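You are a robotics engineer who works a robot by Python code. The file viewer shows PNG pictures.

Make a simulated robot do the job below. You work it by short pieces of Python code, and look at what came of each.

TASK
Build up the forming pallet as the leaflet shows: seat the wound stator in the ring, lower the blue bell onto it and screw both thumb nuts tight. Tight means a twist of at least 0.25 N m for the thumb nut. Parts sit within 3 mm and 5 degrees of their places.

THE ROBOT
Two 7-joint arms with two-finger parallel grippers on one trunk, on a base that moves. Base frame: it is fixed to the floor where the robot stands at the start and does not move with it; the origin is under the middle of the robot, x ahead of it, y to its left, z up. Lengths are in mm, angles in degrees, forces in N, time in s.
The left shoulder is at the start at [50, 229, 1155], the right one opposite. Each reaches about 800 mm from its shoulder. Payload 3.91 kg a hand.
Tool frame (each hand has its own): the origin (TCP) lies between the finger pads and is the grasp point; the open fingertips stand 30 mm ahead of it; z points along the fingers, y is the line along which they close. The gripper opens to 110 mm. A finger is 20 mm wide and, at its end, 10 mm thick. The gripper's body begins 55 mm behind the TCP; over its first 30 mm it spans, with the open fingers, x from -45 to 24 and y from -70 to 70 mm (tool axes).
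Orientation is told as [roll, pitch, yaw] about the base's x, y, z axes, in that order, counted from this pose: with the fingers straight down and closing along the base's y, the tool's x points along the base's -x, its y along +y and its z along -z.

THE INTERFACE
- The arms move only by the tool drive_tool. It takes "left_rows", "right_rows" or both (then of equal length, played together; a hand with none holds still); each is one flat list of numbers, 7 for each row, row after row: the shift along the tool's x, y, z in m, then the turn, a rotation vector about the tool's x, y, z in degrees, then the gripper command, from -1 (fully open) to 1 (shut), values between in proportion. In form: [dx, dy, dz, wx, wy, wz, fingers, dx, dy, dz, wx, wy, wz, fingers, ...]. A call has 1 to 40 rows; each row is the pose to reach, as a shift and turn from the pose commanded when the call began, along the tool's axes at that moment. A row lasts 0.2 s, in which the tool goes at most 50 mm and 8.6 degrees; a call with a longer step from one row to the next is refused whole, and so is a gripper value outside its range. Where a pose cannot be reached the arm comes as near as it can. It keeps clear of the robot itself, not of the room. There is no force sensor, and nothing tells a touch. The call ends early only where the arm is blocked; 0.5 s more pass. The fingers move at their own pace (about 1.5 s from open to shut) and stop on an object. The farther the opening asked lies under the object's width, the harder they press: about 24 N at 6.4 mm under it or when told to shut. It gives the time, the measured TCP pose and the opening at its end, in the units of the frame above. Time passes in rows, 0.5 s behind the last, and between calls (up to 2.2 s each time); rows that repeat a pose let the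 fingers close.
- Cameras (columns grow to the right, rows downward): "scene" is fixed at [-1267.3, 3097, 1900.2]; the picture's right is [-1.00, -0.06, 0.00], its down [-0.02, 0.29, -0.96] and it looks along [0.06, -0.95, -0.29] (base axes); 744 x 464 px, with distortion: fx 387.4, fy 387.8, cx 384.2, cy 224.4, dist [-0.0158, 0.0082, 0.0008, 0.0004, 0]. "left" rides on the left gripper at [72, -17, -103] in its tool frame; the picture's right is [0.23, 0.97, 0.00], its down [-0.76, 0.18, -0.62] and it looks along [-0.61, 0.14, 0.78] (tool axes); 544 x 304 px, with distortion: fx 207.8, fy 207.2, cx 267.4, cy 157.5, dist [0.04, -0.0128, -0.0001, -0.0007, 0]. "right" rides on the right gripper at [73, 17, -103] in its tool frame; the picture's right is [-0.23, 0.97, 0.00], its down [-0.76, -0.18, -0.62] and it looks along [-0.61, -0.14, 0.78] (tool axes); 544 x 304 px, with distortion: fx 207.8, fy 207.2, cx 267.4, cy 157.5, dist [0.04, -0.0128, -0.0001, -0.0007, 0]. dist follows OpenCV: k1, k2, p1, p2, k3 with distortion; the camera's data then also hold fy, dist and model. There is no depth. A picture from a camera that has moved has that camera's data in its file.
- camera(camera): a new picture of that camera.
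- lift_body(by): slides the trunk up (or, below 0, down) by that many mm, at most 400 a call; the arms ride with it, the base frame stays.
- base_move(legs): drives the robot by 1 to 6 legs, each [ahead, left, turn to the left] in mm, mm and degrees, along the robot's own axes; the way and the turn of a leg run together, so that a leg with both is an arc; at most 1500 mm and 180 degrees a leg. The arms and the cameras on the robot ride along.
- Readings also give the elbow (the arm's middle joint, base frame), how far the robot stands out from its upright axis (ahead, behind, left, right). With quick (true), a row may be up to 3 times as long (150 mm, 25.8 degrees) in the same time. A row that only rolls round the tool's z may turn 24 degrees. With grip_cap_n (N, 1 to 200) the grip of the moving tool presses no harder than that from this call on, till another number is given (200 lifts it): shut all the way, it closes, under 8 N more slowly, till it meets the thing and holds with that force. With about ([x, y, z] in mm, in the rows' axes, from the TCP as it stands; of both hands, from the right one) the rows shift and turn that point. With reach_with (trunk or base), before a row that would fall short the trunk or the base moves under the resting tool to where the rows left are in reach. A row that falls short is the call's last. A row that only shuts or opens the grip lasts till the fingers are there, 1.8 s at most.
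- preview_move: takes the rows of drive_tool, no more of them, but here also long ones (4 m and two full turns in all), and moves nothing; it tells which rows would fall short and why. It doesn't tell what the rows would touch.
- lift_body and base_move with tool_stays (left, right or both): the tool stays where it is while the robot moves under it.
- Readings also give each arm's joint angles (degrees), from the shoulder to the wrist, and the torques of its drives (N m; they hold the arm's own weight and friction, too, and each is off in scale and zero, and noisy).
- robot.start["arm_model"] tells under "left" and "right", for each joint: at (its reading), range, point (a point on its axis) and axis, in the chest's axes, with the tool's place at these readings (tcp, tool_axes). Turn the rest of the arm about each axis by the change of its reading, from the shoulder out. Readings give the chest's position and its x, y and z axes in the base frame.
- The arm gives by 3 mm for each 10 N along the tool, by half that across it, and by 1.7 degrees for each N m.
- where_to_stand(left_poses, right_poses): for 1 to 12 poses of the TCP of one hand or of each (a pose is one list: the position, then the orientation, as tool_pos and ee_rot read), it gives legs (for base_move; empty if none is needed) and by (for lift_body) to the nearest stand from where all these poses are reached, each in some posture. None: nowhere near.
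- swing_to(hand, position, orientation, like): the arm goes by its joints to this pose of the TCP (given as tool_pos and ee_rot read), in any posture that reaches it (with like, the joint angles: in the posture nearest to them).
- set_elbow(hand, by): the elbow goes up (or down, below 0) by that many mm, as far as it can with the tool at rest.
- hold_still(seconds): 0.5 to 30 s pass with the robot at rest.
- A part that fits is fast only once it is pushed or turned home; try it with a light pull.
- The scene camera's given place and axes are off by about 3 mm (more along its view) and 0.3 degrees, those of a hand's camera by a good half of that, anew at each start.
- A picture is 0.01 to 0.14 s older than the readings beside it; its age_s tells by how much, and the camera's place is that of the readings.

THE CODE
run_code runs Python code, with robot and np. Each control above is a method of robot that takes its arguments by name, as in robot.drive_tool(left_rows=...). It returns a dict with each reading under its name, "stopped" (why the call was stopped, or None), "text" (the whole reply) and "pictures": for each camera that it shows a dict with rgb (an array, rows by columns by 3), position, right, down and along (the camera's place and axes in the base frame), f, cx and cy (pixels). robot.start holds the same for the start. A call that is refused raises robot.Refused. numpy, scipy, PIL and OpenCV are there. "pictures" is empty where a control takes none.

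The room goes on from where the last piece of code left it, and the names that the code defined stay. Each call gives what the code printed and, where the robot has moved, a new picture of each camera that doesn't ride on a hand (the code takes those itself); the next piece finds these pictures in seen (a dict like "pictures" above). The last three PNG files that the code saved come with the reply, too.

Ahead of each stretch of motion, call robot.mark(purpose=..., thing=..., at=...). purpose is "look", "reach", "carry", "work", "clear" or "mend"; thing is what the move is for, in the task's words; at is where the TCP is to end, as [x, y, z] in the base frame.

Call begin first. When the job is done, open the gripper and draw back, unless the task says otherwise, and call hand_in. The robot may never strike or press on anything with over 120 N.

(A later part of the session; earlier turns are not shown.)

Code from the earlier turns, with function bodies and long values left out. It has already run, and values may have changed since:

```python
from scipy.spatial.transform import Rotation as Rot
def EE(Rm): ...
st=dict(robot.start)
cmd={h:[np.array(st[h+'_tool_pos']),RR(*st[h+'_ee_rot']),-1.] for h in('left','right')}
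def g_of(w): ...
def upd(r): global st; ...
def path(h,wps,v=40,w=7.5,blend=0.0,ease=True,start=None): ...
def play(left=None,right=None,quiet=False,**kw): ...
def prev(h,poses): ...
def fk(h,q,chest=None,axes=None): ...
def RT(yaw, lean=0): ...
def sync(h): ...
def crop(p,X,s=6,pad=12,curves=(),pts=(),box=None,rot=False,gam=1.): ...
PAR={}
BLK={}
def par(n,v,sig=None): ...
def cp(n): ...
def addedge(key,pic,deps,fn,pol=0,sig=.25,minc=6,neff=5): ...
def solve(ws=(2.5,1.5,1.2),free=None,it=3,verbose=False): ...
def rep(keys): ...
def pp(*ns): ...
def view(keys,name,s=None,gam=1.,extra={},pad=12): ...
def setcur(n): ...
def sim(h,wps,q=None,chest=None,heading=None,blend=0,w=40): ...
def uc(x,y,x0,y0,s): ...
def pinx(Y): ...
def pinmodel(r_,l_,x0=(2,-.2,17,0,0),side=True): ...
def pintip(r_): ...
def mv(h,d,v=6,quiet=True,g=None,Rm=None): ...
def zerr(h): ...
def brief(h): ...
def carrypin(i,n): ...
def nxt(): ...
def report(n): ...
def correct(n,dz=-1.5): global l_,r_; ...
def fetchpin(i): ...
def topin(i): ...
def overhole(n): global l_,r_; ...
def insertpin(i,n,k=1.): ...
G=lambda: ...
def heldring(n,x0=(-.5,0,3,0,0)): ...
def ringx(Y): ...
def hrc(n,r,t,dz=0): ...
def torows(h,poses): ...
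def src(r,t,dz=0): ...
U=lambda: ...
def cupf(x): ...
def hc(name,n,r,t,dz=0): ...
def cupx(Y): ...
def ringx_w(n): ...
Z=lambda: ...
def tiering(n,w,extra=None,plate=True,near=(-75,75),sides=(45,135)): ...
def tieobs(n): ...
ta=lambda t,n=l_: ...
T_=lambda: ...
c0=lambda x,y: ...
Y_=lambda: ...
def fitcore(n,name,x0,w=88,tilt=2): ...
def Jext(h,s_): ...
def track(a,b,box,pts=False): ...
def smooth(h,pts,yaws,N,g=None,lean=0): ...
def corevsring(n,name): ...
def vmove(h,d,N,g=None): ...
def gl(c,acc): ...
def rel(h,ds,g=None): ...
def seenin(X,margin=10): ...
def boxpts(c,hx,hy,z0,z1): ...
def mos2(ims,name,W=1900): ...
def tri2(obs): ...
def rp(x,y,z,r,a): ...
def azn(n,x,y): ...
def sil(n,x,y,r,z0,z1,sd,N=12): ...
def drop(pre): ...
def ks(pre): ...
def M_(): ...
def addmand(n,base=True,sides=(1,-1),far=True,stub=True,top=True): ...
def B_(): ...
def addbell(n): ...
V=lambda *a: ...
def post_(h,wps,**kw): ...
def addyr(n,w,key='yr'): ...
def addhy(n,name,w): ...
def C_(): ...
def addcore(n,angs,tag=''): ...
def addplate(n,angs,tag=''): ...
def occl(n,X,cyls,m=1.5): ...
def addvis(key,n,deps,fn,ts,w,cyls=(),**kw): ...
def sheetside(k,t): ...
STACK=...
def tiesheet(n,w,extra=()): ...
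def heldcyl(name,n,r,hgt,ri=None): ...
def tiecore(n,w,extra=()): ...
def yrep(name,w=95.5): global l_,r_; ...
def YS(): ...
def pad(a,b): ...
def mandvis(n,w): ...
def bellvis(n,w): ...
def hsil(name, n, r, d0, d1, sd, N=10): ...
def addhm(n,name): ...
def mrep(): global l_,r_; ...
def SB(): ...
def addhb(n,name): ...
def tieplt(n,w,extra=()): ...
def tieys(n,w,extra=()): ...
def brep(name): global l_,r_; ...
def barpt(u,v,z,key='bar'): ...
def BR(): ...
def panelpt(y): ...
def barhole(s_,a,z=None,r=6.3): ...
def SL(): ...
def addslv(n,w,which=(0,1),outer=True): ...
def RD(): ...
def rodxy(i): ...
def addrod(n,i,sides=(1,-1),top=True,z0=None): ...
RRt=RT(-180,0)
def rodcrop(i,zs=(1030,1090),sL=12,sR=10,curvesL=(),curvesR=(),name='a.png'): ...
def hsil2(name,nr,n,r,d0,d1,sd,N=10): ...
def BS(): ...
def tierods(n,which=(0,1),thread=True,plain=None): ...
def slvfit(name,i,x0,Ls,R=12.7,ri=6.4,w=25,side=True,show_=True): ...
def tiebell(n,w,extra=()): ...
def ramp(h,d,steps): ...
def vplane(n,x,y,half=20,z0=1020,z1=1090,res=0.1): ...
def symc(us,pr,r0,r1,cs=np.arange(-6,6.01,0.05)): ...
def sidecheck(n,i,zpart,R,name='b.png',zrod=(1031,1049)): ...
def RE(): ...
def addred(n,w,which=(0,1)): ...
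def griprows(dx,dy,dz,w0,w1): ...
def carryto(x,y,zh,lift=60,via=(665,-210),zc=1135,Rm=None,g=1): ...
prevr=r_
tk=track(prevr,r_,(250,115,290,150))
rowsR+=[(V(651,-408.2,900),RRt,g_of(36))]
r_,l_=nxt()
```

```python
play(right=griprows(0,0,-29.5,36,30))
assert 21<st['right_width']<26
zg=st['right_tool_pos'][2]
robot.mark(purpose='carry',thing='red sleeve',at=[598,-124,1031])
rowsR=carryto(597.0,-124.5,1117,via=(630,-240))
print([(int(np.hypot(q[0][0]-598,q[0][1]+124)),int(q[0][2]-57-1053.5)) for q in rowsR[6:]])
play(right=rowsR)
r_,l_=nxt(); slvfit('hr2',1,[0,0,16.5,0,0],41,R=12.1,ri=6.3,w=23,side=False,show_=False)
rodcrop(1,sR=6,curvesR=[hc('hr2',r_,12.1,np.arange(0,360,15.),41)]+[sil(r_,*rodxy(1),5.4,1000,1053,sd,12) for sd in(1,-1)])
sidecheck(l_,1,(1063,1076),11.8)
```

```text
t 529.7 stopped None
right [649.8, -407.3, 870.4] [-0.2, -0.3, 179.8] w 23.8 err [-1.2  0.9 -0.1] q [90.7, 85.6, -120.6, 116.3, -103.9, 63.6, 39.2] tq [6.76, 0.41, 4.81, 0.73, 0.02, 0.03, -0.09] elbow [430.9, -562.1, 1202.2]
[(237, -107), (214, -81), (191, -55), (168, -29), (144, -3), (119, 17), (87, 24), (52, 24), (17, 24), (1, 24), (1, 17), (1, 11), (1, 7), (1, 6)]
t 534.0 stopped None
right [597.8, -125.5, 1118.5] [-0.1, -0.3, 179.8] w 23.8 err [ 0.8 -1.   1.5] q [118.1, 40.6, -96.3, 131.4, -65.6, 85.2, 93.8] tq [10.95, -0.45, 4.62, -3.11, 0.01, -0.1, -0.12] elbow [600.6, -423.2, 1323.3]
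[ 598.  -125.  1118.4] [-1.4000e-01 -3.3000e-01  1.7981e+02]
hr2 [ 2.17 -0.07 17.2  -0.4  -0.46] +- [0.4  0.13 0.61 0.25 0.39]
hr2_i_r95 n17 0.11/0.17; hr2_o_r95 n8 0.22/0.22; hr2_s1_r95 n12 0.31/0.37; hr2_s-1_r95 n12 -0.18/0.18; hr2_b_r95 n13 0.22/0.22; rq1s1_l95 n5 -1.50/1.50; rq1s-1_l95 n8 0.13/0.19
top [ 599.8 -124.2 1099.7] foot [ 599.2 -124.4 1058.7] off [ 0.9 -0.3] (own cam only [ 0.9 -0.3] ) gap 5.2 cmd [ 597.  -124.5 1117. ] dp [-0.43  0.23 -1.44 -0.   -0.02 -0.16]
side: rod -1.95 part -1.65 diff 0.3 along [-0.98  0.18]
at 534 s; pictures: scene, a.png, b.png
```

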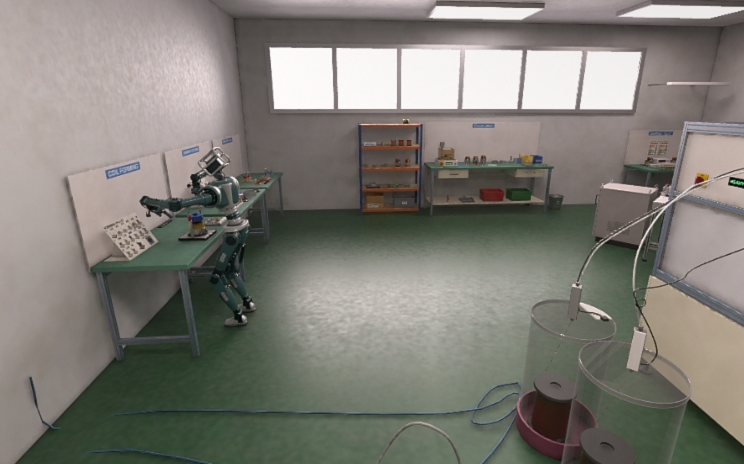

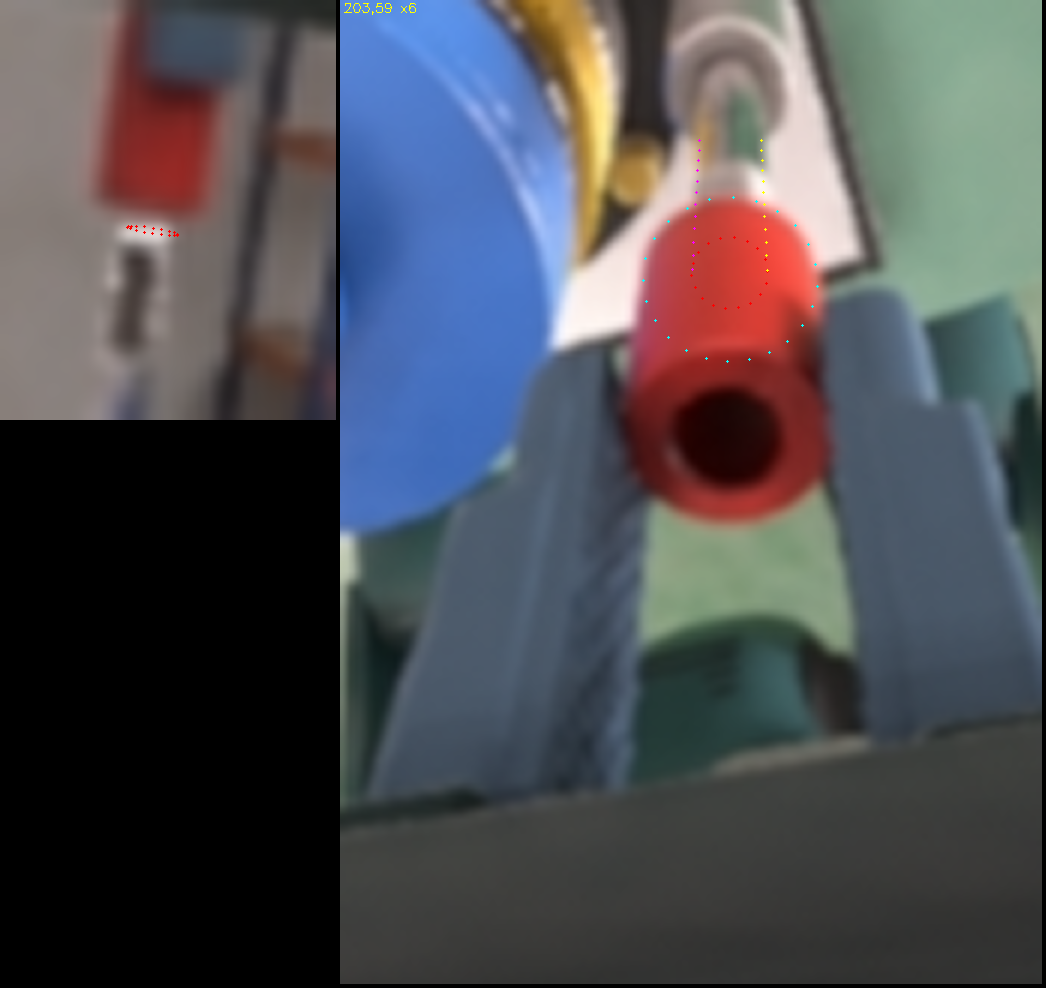

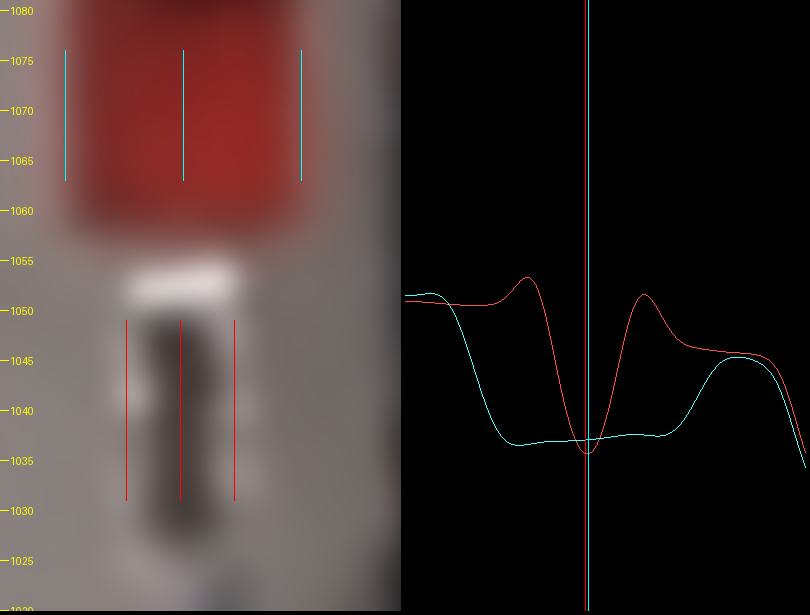

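```python
play(right=rel('right',[(0.1,0.1,-1.5),(0.2,0.1,-3.5),(0.2,0.1,-5.5),(0.2,0.1,-8),(0.2,0.1,-11.5)]))
prevr=r_; r_,l_=nxt(); tk=track(prevr,r_,(250,115,290,150)); print(tk)
assert zerr('right')<2.6 and abs(tk[0][1])<1
play(right=ramp('right',[0.4,0,1029-cmd['right'][0][2]],[6,11,14,14,12,9,6,3.5,2]))
r_,l_=nxt()
mos2([crop(cp(l_),None,s=5,box=(180,10,330,190),rot=True),crop(cp(r_),None,s=4,box=(150,0,400,200))],'a.png')
```

```text
t 535.5 stopped None
right [596.8, -122.8, 1106.1] [-0.1, -0.3, 179.9] w 23.8 err [-0.4  1.6  0.6] q [116.8, 40.5, -97.4, 132.2, -67.7, 84.1, 94.4] tq [10.87, -1.11, 4.56, -3.06, -0.03, -0.14, -0.08] elbow [603.4, -421.9, 1320.0]
[ 597.3 -123.6 1106.9] [ -0.18  -0.31 179.9 ]
(array([-0.02,  0.05], dtype=float32), array([0.22, 0.38], dtype=float32))
t 537.4 stopped None
right [596.2, -124.5, 1032.2] [-0.1, -0.2, 179.9] w 23.8 err [-1.4 -0.1  3.2] q [109.4, 39.0, -106.0, 135.0, -81.4, 76.9, 98.1] tq [9.13, -1.1, 3.52, -1.52, -0.07, -0.34, -0.11] elbow [619.7, -417.8, 1283.8]
[ 596.8 -124.1 1032.1] [-1.2000e-01 -2.4000e-01  1.7989e+02]
at 537 s; pictures: scene, a.png
```

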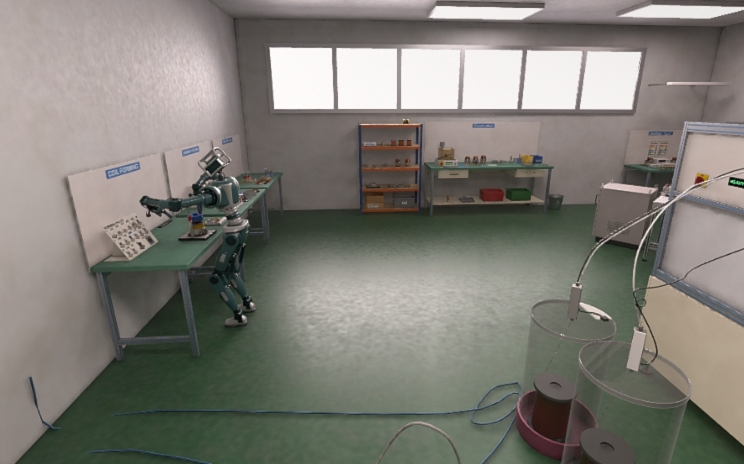

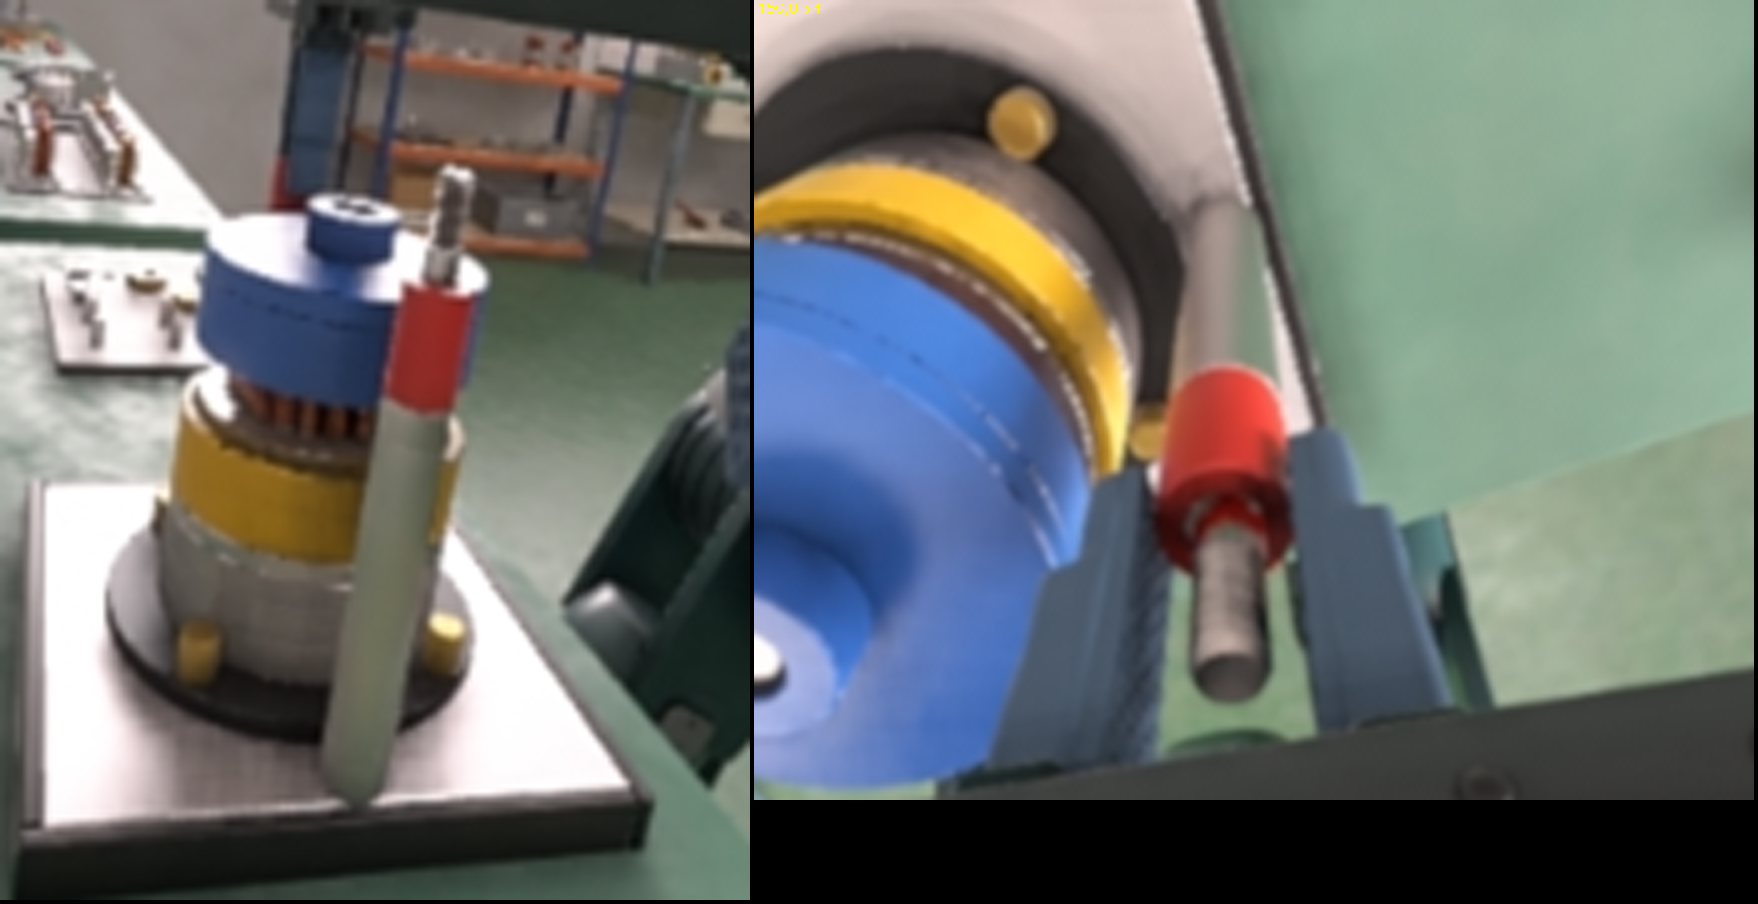

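```python
STACK.append((598.3,-124.1,12.7,971,1015))
def hookR(ang,th): 
    u=V(-np.sin(np.radians(ang)),np.cos(np.radians(ang)),0)
    return Rot.from_rotvec(-np.radians(th)*u).as_matrix()@RT(ang-90,0)
TH=42; ANG=BR()[3]; Rh=hookR(ANG,TH); ev=V(np.cos(np.radians(ANG)),np.sin(np.radians(ANG)),0)
tipc=barpt(0,36.3,809.2)[0]; hookT=tipc-32*Rh[:,2]
print(Rh.round(2),hookT.round(1),EE(Rh).round(1))
w=robot.where_to_stand(right_poses=[list(hookT)+list(EE(Rh))]); print(w['text'])
rowsR=rel('right',[(0,0,2.5,g_of(32)),(0,0,3.5,g_of(32)),(0,0,10,g_of(34)),(0,0,30,g_of(36))])
rowsR+=path('right',[(V(598,-124,1105),RRt,g_of(36)),(V(700,-200,1100),RT(-150,0),g_of(20)),(V(880,-345,1000),hookR(ANG-8.8,TH),1)],v=36,w=8,blend=25,start=rowsR[-1])
print(len(rowsR)); prev('right',rowsR)
q_=sim('right',[(q[0],q[1],None) for q in rowsR[7:]])
ch=V(344,-118.5,1164)
q2=sim('right',[(hookT-60*Rh[:,2],Rh,None),(hookT,Rh,None)],q=q_,chest=ch,heading=14)
q3=sim('right',[(hookT-120*ev,Rh,None)],q=q2,chest=ch,heading=14)
q4=sim('right',[(barpt(0,-120,835)[0],hookR(ANG,0),None)],q=q3,chest=ch,heading=14)
q5=sim('right',[(V(590,-25,1100),hookR(4.7,0),None)],q=q4,chest=ch,heading=14)
```

```text
[[-0.16  0.73  0.66]
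 [ 0.99  0.12  0.11]
 [-0.    0.67 -0.74]] [1125.1 -362.7  833. ] [ 42.    0.  -80.8]
legs: [[0.0, -300.0, 0.0], [0.0, 0.0, 90.0]]
by: -300.0
20
every row is in reach
[ 880. -345. 1000.] [ 42.   0. -90.] q [ 100.   67. -115.  105. -128.   47.  -29.] err 0 elbow [ 525. -524. 1224.] hand {'rodR': 2} arm {}
[1125. -363.  833.] [ 42.   0. -81.] q [  77.   38. -110.   41.  -86.   23.  -75.] err 0 elbow [ 732. -437. 1100.] hand {} arm {}
[1007. -382.  833.] [ 42.   0. -81.] q [  84.   61. -118.   84. -137.   26.  -23.] err 0 elbow [ 672. -542. 1138.] hand {} arm {}
[ 992. -384.  835.] [  0.   0. -81.] q [  89.   42. -121.   53.  -70.   64.  -79.] err 0 elbow [ 729. -461. 1149.] hand {} arm {}
[ 590.  -25. 1100.] [  0.   0. -85.] q [130.   9. -98. 116. -54.  74.  18.] err 0 elbow [ 687. -301. 1361.] hand {'rodR': 31} arm {}
at 537 s; pictures: scene
```

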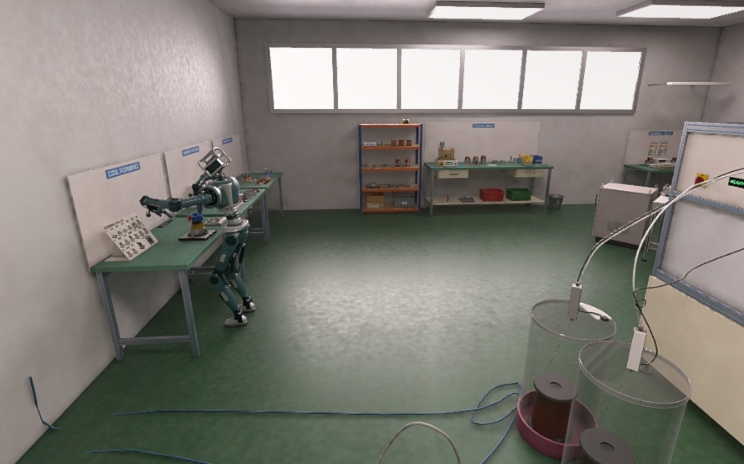

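```python
robot.mark(purpose='reach',thing='black bar',at=[1125,-363,833])
play(right=rowsR)
r=robot.lift_body(by=-50,tool_stays='left'); upd(r); print(r['stopped'],st['chest position'],st['left_tool_pos'],st['right_tool_pos'])
bx,by_,bh=st['robot x, y, heading']; d=V(345-bx,-115-by_); c_,s_=np.cos(np.radians(bh)),np.sin(np.radians(bh))
leg=[d[0]*c_+d[1]*s_,-d[0]*s_+d[1]*c_,14-bh]; print(leg)
r=robot.base_move(legs=[[round(v,1) for v in leg]]); upd(r); print(r['stopped'],st['robot x, y, heading'],st['chest position'],st['chest axes'])
print(st['left_tool_pos'],st['left_ee_rot'],st['right_tool_pos'],st['right_ee_rot'],st['right_joint angles'])
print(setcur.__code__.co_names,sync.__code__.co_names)
```

```text
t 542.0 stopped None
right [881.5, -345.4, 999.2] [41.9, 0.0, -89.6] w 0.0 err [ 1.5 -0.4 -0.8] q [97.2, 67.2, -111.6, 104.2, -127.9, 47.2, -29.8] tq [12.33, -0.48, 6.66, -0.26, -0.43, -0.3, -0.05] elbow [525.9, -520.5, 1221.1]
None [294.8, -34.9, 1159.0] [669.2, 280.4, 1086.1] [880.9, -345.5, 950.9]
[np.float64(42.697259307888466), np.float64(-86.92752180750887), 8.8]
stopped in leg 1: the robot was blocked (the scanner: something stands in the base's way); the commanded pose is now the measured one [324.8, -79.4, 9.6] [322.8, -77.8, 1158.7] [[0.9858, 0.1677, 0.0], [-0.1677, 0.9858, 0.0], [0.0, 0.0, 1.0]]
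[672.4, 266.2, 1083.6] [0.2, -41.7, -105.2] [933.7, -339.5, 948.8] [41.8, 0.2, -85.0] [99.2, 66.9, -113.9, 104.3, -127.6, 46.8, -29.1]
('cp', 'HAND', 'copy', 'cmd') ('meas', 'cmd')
at 547 s; pictures: scene
```

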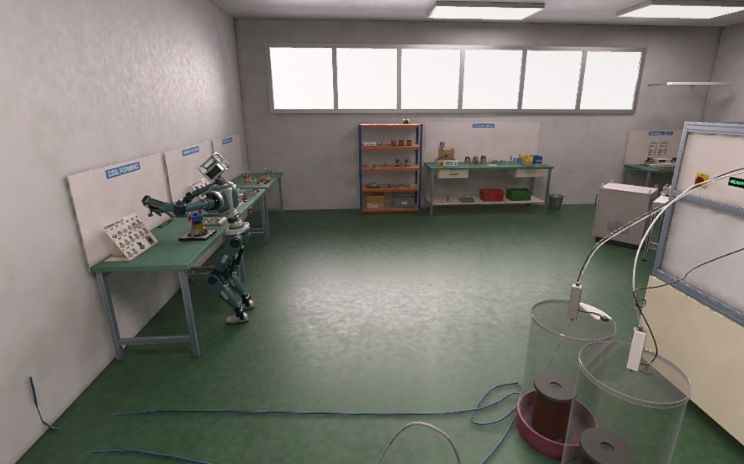

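```python
sync('left');sync('right'); print(cmd['right'][2],cmd['left'][2])
q=np.array(st['right_joint angles'],float)
for j4 in (2,10,20,30):
    q[3]=j4; P_=[a for a in fk('right',q) if np.shape(a)==(7,3)][0]; print(j4,np.linalg.norm(P_[5]-P_[1]).round(1),P_[1].round())
for th in (42,46):
    Rh=hookR(ANG,th); tipc=barpt(0,36.3,802.5+10*np.sin(np.radians(th)))[0]; hookT=tipc-32*Rh[:,2]
    print(th,hookT.round(1),'wrist',(hookT-190*Rh[:,2]).round())
    prev('right',[(hookT-60*Rh[:,2],Rh,1),(hookT,Rh,1)])
    for dz in(0,-50,-80,-110):
        sim('right',[(hookT-60*Rh[:,2],Rh,None),(hookT,Rh,None)],chest=V(*st['chest position'])+[0,0,dz],heading=9.6)
```

```text
1.0 -1.0
2 610.6 [ 410. -295. 1159.]
10 611.1 [ 410. -295. 1159.]
20 607.7 [ 410. -295. 1159.]
30 599.6 [ 410. -295. 1159.]
42 [1125.1 -362.7  833. ] wrist [1000. -383.  974.]
right hand would fall short: row 2 (row 2: the arm is stretched; short by 13.0 mm and 0.0 degrees; the last pose is in reach with the trunk moved by -50.0 mm; with reach_with the robot looks for a place from which the rows are in reach)
[1125. -363.  833.] [ 42.   0. -81.] q [  72.   24.  -91.   14.  -74.   30. -108.] err 12 elbow [ 701. -357. 1068.] hand {} arm {}
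[1125. -363.  833.] [ 42.   0. -81.] q [  77.   24.  -94.   12.  -70.   36. -109.] err 0 elbow [ 708. -352. 1042.] hand {} arm {}
[1125. -363.  833.] [ 42.   0. -81.] q [ 81.  30. -99.  24. -75.  36. -99.] err 0 elbow [ 705. -383. 1034.] hand {} arm {}
[1125. -363.  833.] [ 42.   0. -81.] q [  85.   32. -100.   29.  -77.   38.  -95.] err 0 elbow [ 703. -396. 1022.] hand {} arm {}
46 [1123.5 -362.9  831.9] wrist [ 989. -385.  964.]
right hand would fall short: row 2 (row 2: the arm is stretched; short by 4.0 mm and 0.0 degrees; the last pose is in reach with the trunk moved by -50.0 mm; with reach_with the robot looks for a place from which the rows are in reach)
[1124. -363.  832.] [ 46.  -0. -81.] q [  71.   22.  -89.   10.  -66.   27. -117.] err 5 elbow [ 701. -346. 1061.] hand {} arm {}
[1124. -363.  832.] [ 46.  -0. -81.] q [ 77.  31. -99.  27. -75.  28. -99.] err 0 elbow [ 699. -390. 1046.] hand {} arm {}
[1124. -363.  832.] [ 46.  -0. -81.] q [  82.   34. -101.   33.  -78.   29.  -92.] err 0 elbow [ 697. -406. 1036.] hand {} arm {}
[1124. -363.  832.] [ 46.  -0. -81.] q [  85.   36. -103.   37.  -81.   32.  -89.] err 0 elbow [ 695. -416. 1023.] hand {} arm {}
at 547 s; pictures: scene
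```

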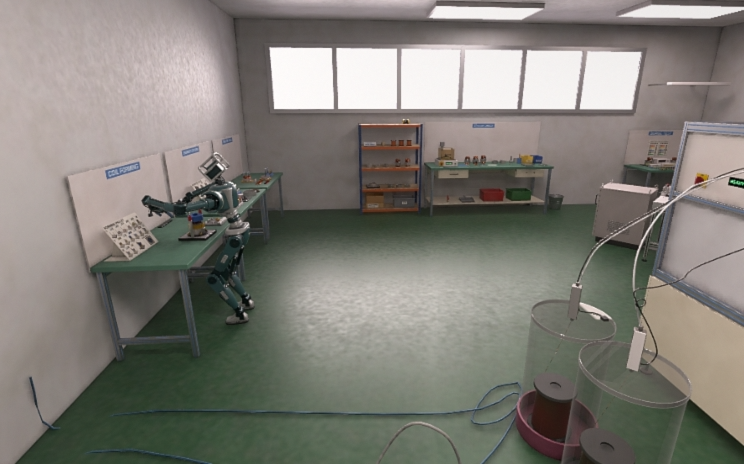

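```python
r=robot.lift_body(by=-70,tool_stays='left'); upd(r); print(r['stopped'],st['chest position'],st['left_tool_pos'],st['right_tool_pos'])
sync('left');sync('right')
TH=45; Rh=hookR(ANG,TH); tipc=barpt(0,37.5,802.5+10*np.sin(np.radians(TH)))[0]; hookT=tipc-32*Rh[:,2]
pre=hookT-28*Rh[:,2]
rowsR=path('right',[(hookT-65*Rh[:,2],Rh,1),(pre,Rh,1)],v=26,blend=20)
print([q[0].round().tolist() for q in rowsR]); r=prev('right',rowsR+[(hookT,Rh,1)])
assert 'every row' in r['text']
play(right=rowsR)
r_,l_=nxt()
def barcurves(key='bar'):
    b=PAR[key];uu=np.linspace(-1,1,40)*b[4];vv=np.linspace(-1,1,9)*b[5]
    return [barpt(uu,b[5],b[2],key),barpt(uu,-b[5],b[2],key),barpt(uu,-b[5],b[7],key),barpt(-b[4],vv,b[2],key),barpt(b[4],vv,b[2],key)]
mos2([crop(cp(r_),None,s=3,box=(0,0,544,304),curves=barcurves()+[panelpt(np.arange(-600,-200,8))])],'a.png')
```

```text
None [323.2, -78.2, 1086.7] [671.2, 266.4, 1083.9] [932.1, -339.3, 880.5]
[[944.0, -342.0, 880.0], [967.0, -346.0, 880.0], [990.0, -351.0, 880.0], [1013.0, -356.0, 879.0], [1036.0, -361.0, 879.0], [1059.0, -366.0, 878.0], [1080.0, -368.0, 874.0], [1097.0, -367.0, 860.0], [1106.0, -366.0, 852.0]]
every row is in reach
t 551.0 stopped None
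right [1106.8, -367.5, 850.2] [45.0, 0.0, -81.0] w 0.0 err [ 1.2 -1.7 -1.8] q [85.0, 39.8, -105.5, 44.1, -84.6, 29.5, -82.3] tq [20.13, 0.55, 4.1, -1.6, -0.04, -0.74, -0.06] elbow [686.4, -433.5, 1064.0]
[1106.7 -367.5  850. ] [ 44.94   0.11 -80.95]
at 551 s; pictures: scene, a.png
```

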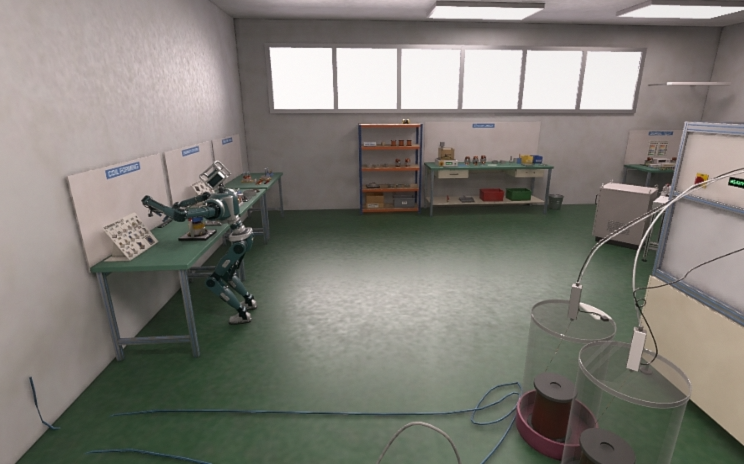

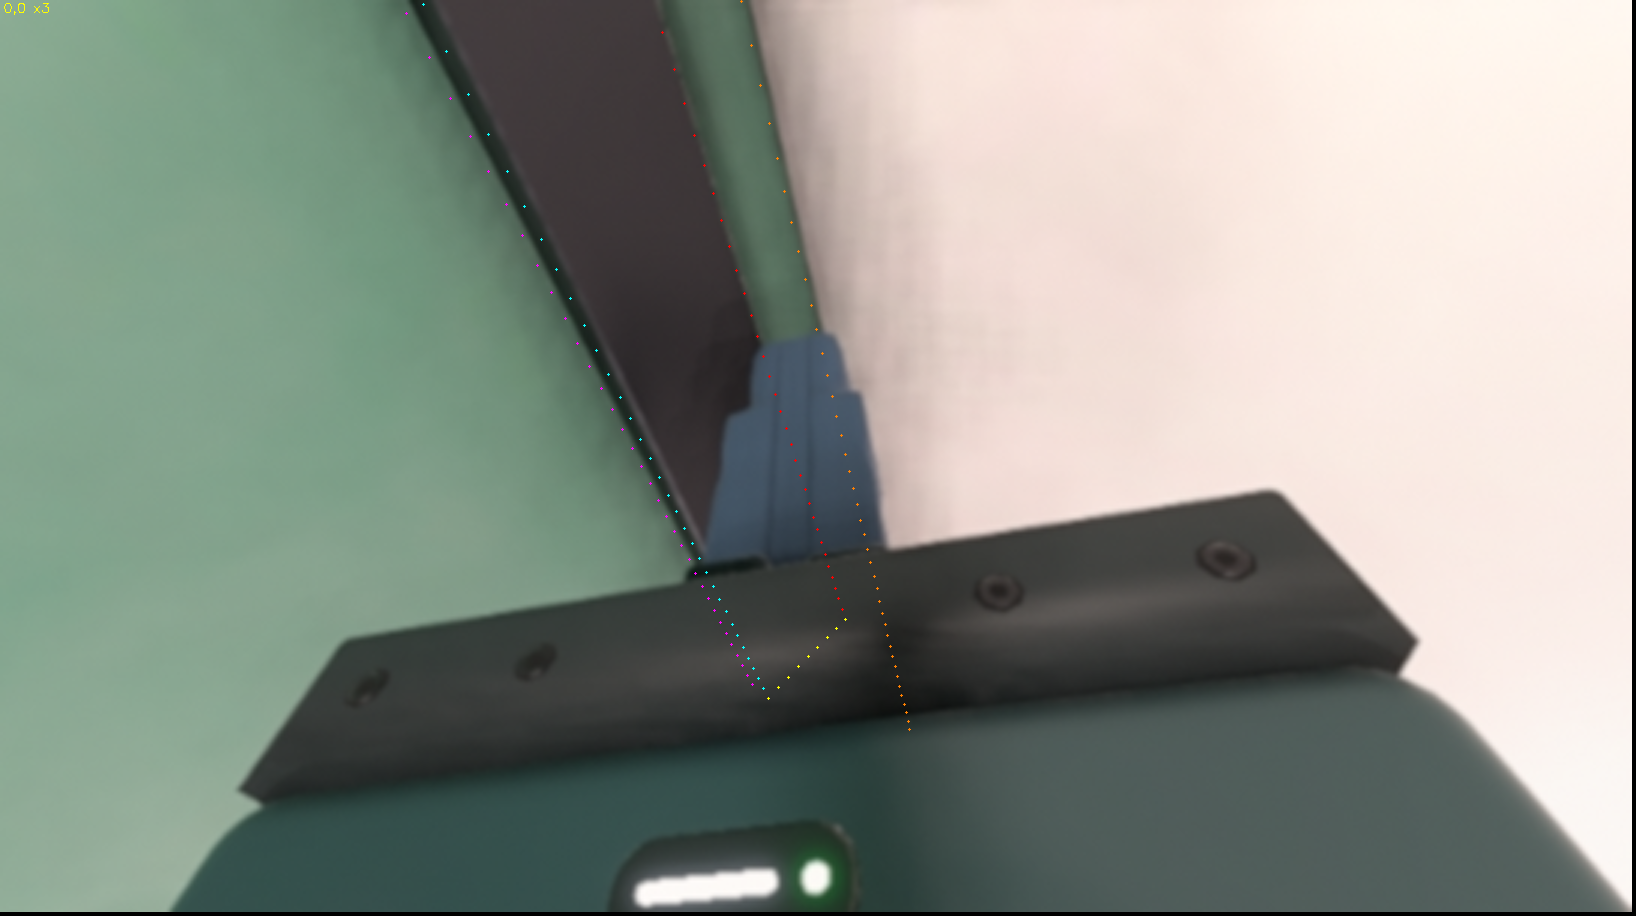

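```python
def tiebar(n,u0,u1,key='bar',panel=None,near_b=True):
    uu=np.linspace(u0,u1,18); Bk=lambda:PAR[key]
    if near_b: addedge(f'{key}_nb_{n}',n,[key],lambda:barpt(uu,-Bk()[5],Bk()[7],key))
    addedge(f'{key}_nt_{n}',n,[key],lambda:barpt(uu,-Bk()[5]+0.3,Bk()[2],key))
    addedge(f'{key}_ft_{n}',n,[key],lambda:barpt(uu,Bk()[5]-0.3,Bk()[2],key))
    if panel: addedge(f'pn_{n}',n,['panel'],lambda:panelpt(np.linspace(*panel,15)))
tiebar(r_,-12,70,panel=(-372,-295))
solve(ws=(4,2.5,1.2),free=['dp_'+r_,'bar','panel']); pp('bar','panel'); rep([k for k in BLK if k.endswith('_'+r_)]); print(PAR['dp_'+r_].round(2))
def inbar(X,key='bar'):
    b=PAR[key];a=np.radians(b[3]);d=np.array(X)-V(b[0],b[1],0); return V(-np.sin(a)*d[0]+np.cos(a)*d[1],np.cos(a)*d[0]+np.sin(a)*d[1],d[2])
p=cp(r_)
print('tcp',p['tcp'].round(1),'cmd',cmd['right'][0].round(1))
for nm,X in(('near corner',[0,-10,32]),('far corner',[0,10,32]),('body near',[0,-70,-55]),('body far',[0,70,-55])): print(nm,inbar(p['tcp']+p['Rt']@V(*X)).round(1))
print('panel v',inbar(panelpt([-360])[0]).round(1))
view([k for k in BLK if k.endswith('_'+r_)],'a.png',s=5)
```

```text
bar [1109.36 -364.72  809.52    9.21  117.76   20.13   99.17  800.56] +- [0.37 0.26 0.31 0.08 0.21 0.08 0.41 0.33]
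panel [1158.96    8.26] +- [0.16 0.12]
bar_nb_r98 n18 0.18/0.18; bar_nt_r98 n18 -0.08/0.16; bar_ft_r98 n11 -0.28/0.28; pn_r98 n14 0.19/0.19
[-1.05 -0.09 -0.41 -0.15  0.05  0.05]
tcp [1105.5 -367.7  849.4] cmd [1105.6 -365.8  852. ]
near corner [ -2.3  11.2 819.7]
far corner [ -2.3  25.4 833.8]
body near [ -2.2 -92.7 839.1]
body far [ -2.4   6.6 937.8]
panel v [ -3.3  49.7 800. ]
at 551 s; pictures: a.png
```

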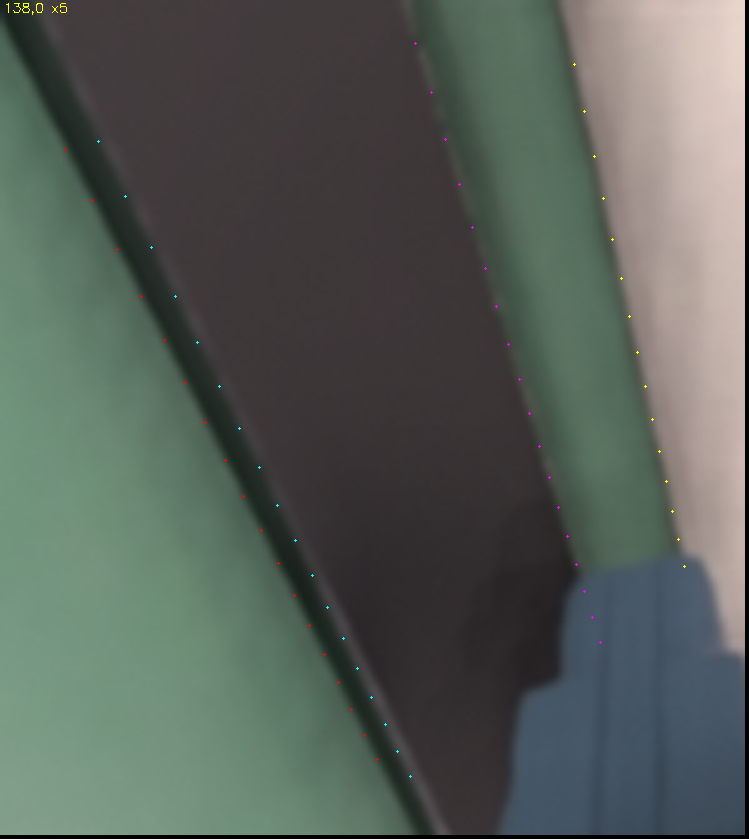

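```python
eu=V(-ev[1],ev[0],0)
def uvz(u,v,z): return tuple(u*eu+v*ev+V(0,0,z))
play(right=rel('right',[uvz(0.6,4,-1.5),uvz(1.4,9.5,-6),uvz(2,14.5,-11),uvz(2,17.8,-14.8),uvz(2,19.2,-16.7)]))
r_,l_=nxt()
tiebar(r_,0,70,panel=(-360,-295))
solve(ws=(4,2.5,1.2),free=['dp_'+r_]); rep([k for k in BLK if k.endswith('_'+r_)]); print(PAR['dp_'+r_].round(2))
p=cp(r_)
for nm,X in(('near corner',[0,-10,32]),('far corner',[0,10,32]),('body near',[0,-70,-55])): print(nm,inbar(p['tcp']+p['Rt']@V(*X)).round(1))
view([k for k in BLK if k.endswith('_'+r_)],'a.png',s=5,pad=30)
```

```text
t 552.2 stopped None
right [1124.0, -361.6, 833.4] [45.0, 0.0, -81.0] w 0.0 err [-0.2 -0.8 -1.9] q [80.3, 32.3, -99.5, 29.7, -77.8, 30.6, -94.5] tq [20.3, 0.89, 3.08, -1.77, 0.06, -0.69, -0.05] elbow [699.6, -394.5, 1041.2]
[1124.  -361.8  833.8] [ 4.499e+01  2.000e-02 -8.097e+01]
bar_nb_r99 n18 0.26/0.26; bar_nt_r99 n7 -0.31/0.31; bar_ft_r99 n7 -0.30/0.45; pn_r99 n14 0.08/0.08
[-0.55  0.18 -0.59 -0.06  0.1   0.11]
near corner [5.000e-01 2.990e+01 8.039e+02]
far corner [5.00e-01 4.40e+01 8.18e+02]
body near [ 6.000e-01 -7.400e+01  8.232e+02]
at 552 s; pictures: scene, a.png
```

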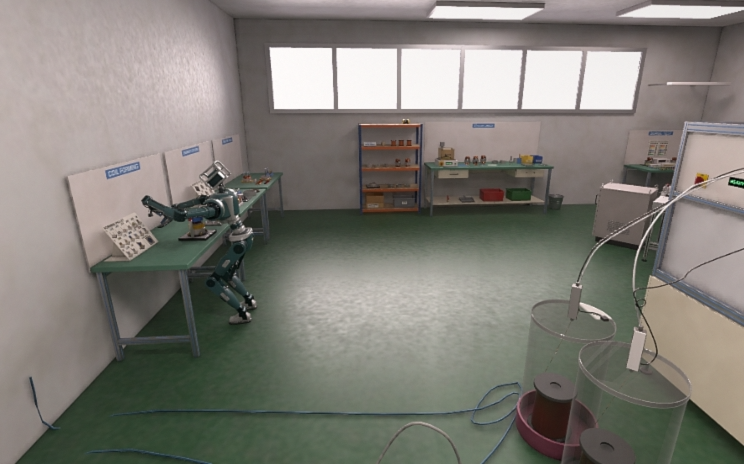

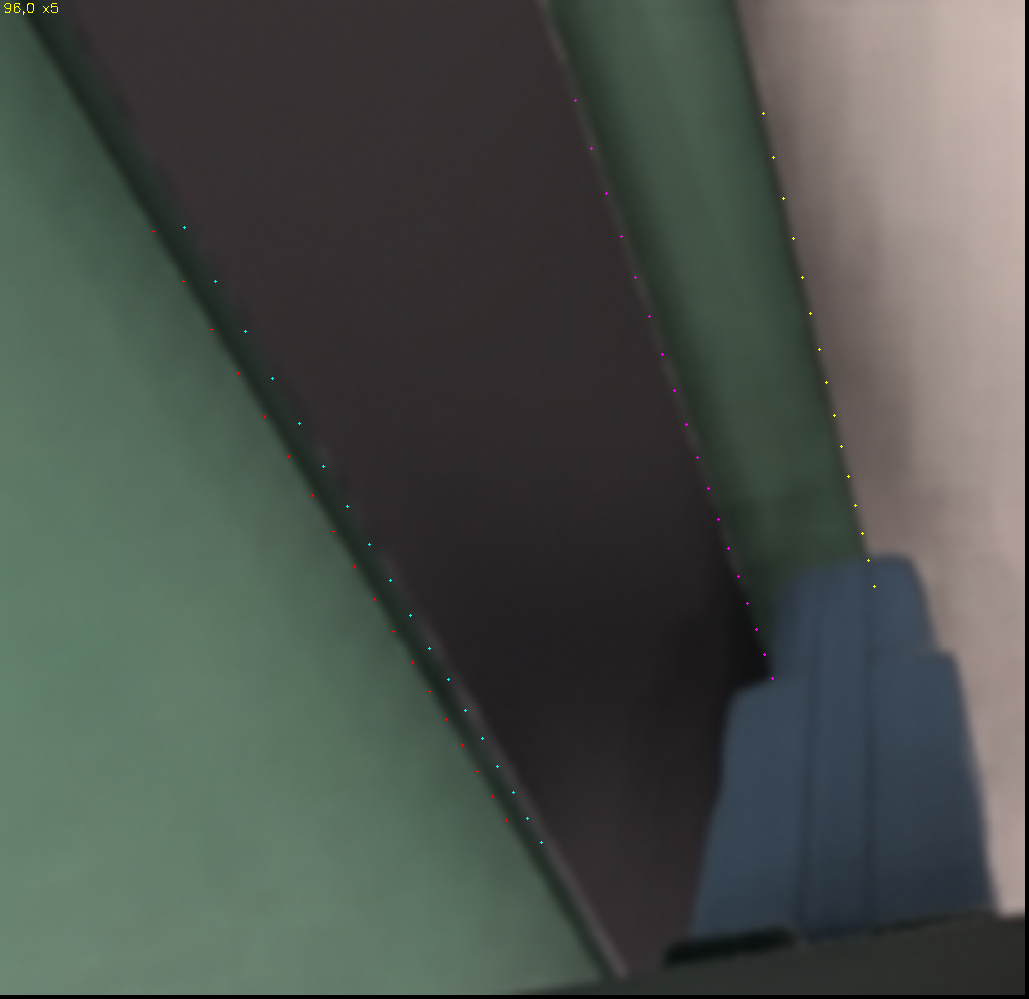

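```python
robot.mark(purpose='work',thing='black bar',at=[975,-386,832])
play(right=rel('right',[uvz(0,-v,-1.3) for v in(2,5,9,14,20,27,34,40,45)]))
r_,l_=nxt()
def barnow(key,n,x0,u0=0,u1=70,free_z=False):
    par(key,x0,[6,0.5,0.01,3,0.01,0.01,0.01,0.01]); drop(key+'_')
    tiebar(n,u0,u1,key)
    solve(ws=(6,3,1.5),free=[key]); pp(key); rep(ks(key+'_'))
x0=BR().copy(); x0[:2]-=39*ev[:2]
barnow('bar2',r_,x0)
p=cp(r_); print(inbar(p['tcp']+p['Rt']@V(0,-10,32),'bar2').round(1))
mos2([crop(p,None,s=3,box=(60,0,400,230),curves=barcurves('bar2'))],'a.png')
```

```text
t 554.4 stopped None
right [1080.1, -368.9, 834.7] [45.4, 0.0, -81.0] w 0.0 err [ 0.3 -0.9  0.7] q [86.3, 45.2, -110.4, 55.4, -94.1, 25.5, -69.4] tq [15.24, 1.41, 3.56, -1.38, 0.09, 0.03, -0.09] elbow [673.1, -458.1, 1069.2]
[1080.4 -369.3  834.8] [ 4.535e+01  8.000e-02 -8.095e+01]
bar2 [1071.42 -370.95  809.52    9.68  117.76   20.13   99.17  800.56] +- [0.12 0.5  0.01 0.11 0.01 0.01 0.01 0.01]
bar2_nb_r100 n18 0.12/0.12; bar2_nt_r100 n12 -0.24/0.24; bar2_ft_r100 n15 0.08/0.08
[  0.   24.9 805.2]
at 554 s; pictures: scene, a.png
```

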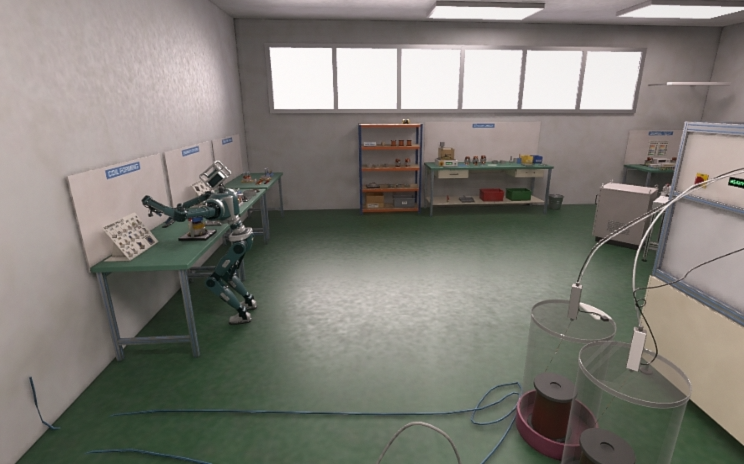

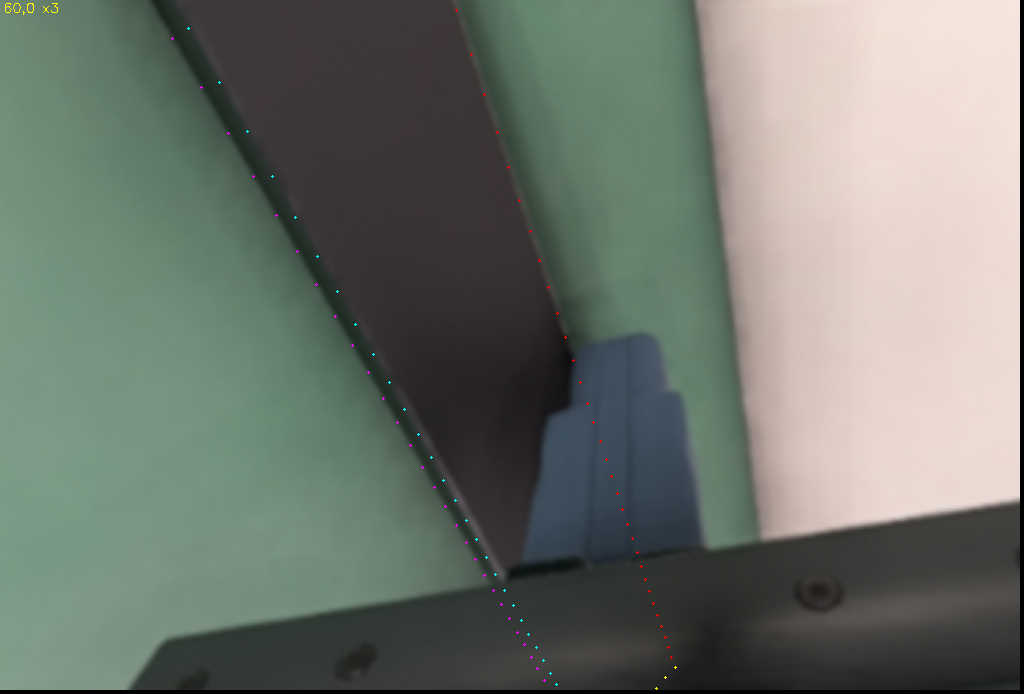

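```python
play(right=rel('right',[uvz(0,-v,-1.0) for v in(4,12,23,36,50,64,78,90,100,107,110)]))
r_,l_=nxt()
x0=PAR['bar2'].copy(); x0[:2]-=110*ev[:2]
barnow('bar3',r_,x0)
b3=PAR['bar3']; p=cp(r_); print(inbar(p['tcp']+p['Rt']@V(0,-10,32),'bar3').round(1))
assert abs(b3[3]-9.5)<4 and b3[0]<975
robot.mark(purpose='reach',thing='black bar',at=[b3[0],b3[1],835])
Rb=hookR(b3[3],0)
rowsR=rel('right',[uvz(0,2,3),uvz(0,3,12)])
rowsR+=path('right',[(V(b3[0],b3[1],912),Rb,g_of(66))],v=14,w=7,start=rowsR[-1])
rowsR+=[(V(b3[0],b3[1],908),Rb,g_of(66))]
print(len(rowsR)); prev('right',rowsR)
play(right=rowsR)
r_,l_=nxt()
mos2([crop(cp(r_),None,s=5,box=(120,0,420,210),curves=barcurves('bar3')+[rp(*barpt(-99.1,0,809.5,'bar3')[0],6.3,np.arange(0,360,30))])],'a.png')
mos2([crop(cp(l_),None,s=3,box=(0,0,544,230),curves=barcurves('bar3'))],'b.png')
```

```text
t 557.0 stopped None
right [971.9, -386.0, 833.0] [45.4, 0.1, -81.1] w 0.0 err [ 0.7 -0.5  0. ] q [92.0, 66.1, -114.7, 90.4, -126.1, 29.6, -39.0] tq [10.26, -0.25, 4.48, -0.98, 0.14, -0.03, -0.13] elbow [596.1, -542.6, 1080.0]
[ 971.7 -386.   833.3] [ 45.29   0.12 -81.09]
bar3 [ 961.55 -388.51  809.52    6.36  117.76   20.13   99.17  800.56] +- [0.11 0.5  0.01 0.12 0.01 0.01 0.01 0.01]
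bar3_nb_r101 n15 0.20/0.20; bar3_nt_r101 n10 -0.20/0.20; bar3_ft_r101 n13 -0.07/0.20
[  2.2  26.  803.7]
11
every row is in reach
t 559.5 stopped None
right [960.7, -389.0, 906.9] [0.2, 0.0, -83.5] w 66.1 err [-0.9 -0.5 -1.1] q [101.8, 45.1, -112.9, 55.7, -75.1, 82.8, -78.8] tq [18.01, -0.95, 4.65, -1.91, -0.01, -0.17, -0.06] elbow [669.7, -461.8, 1125.3]
[ 960.8 -389.2  906.9] [ 9.000e-02 -3.000e-02 -8.346e+01]
at 559 s; pictures: scene, a.png, b.png
```

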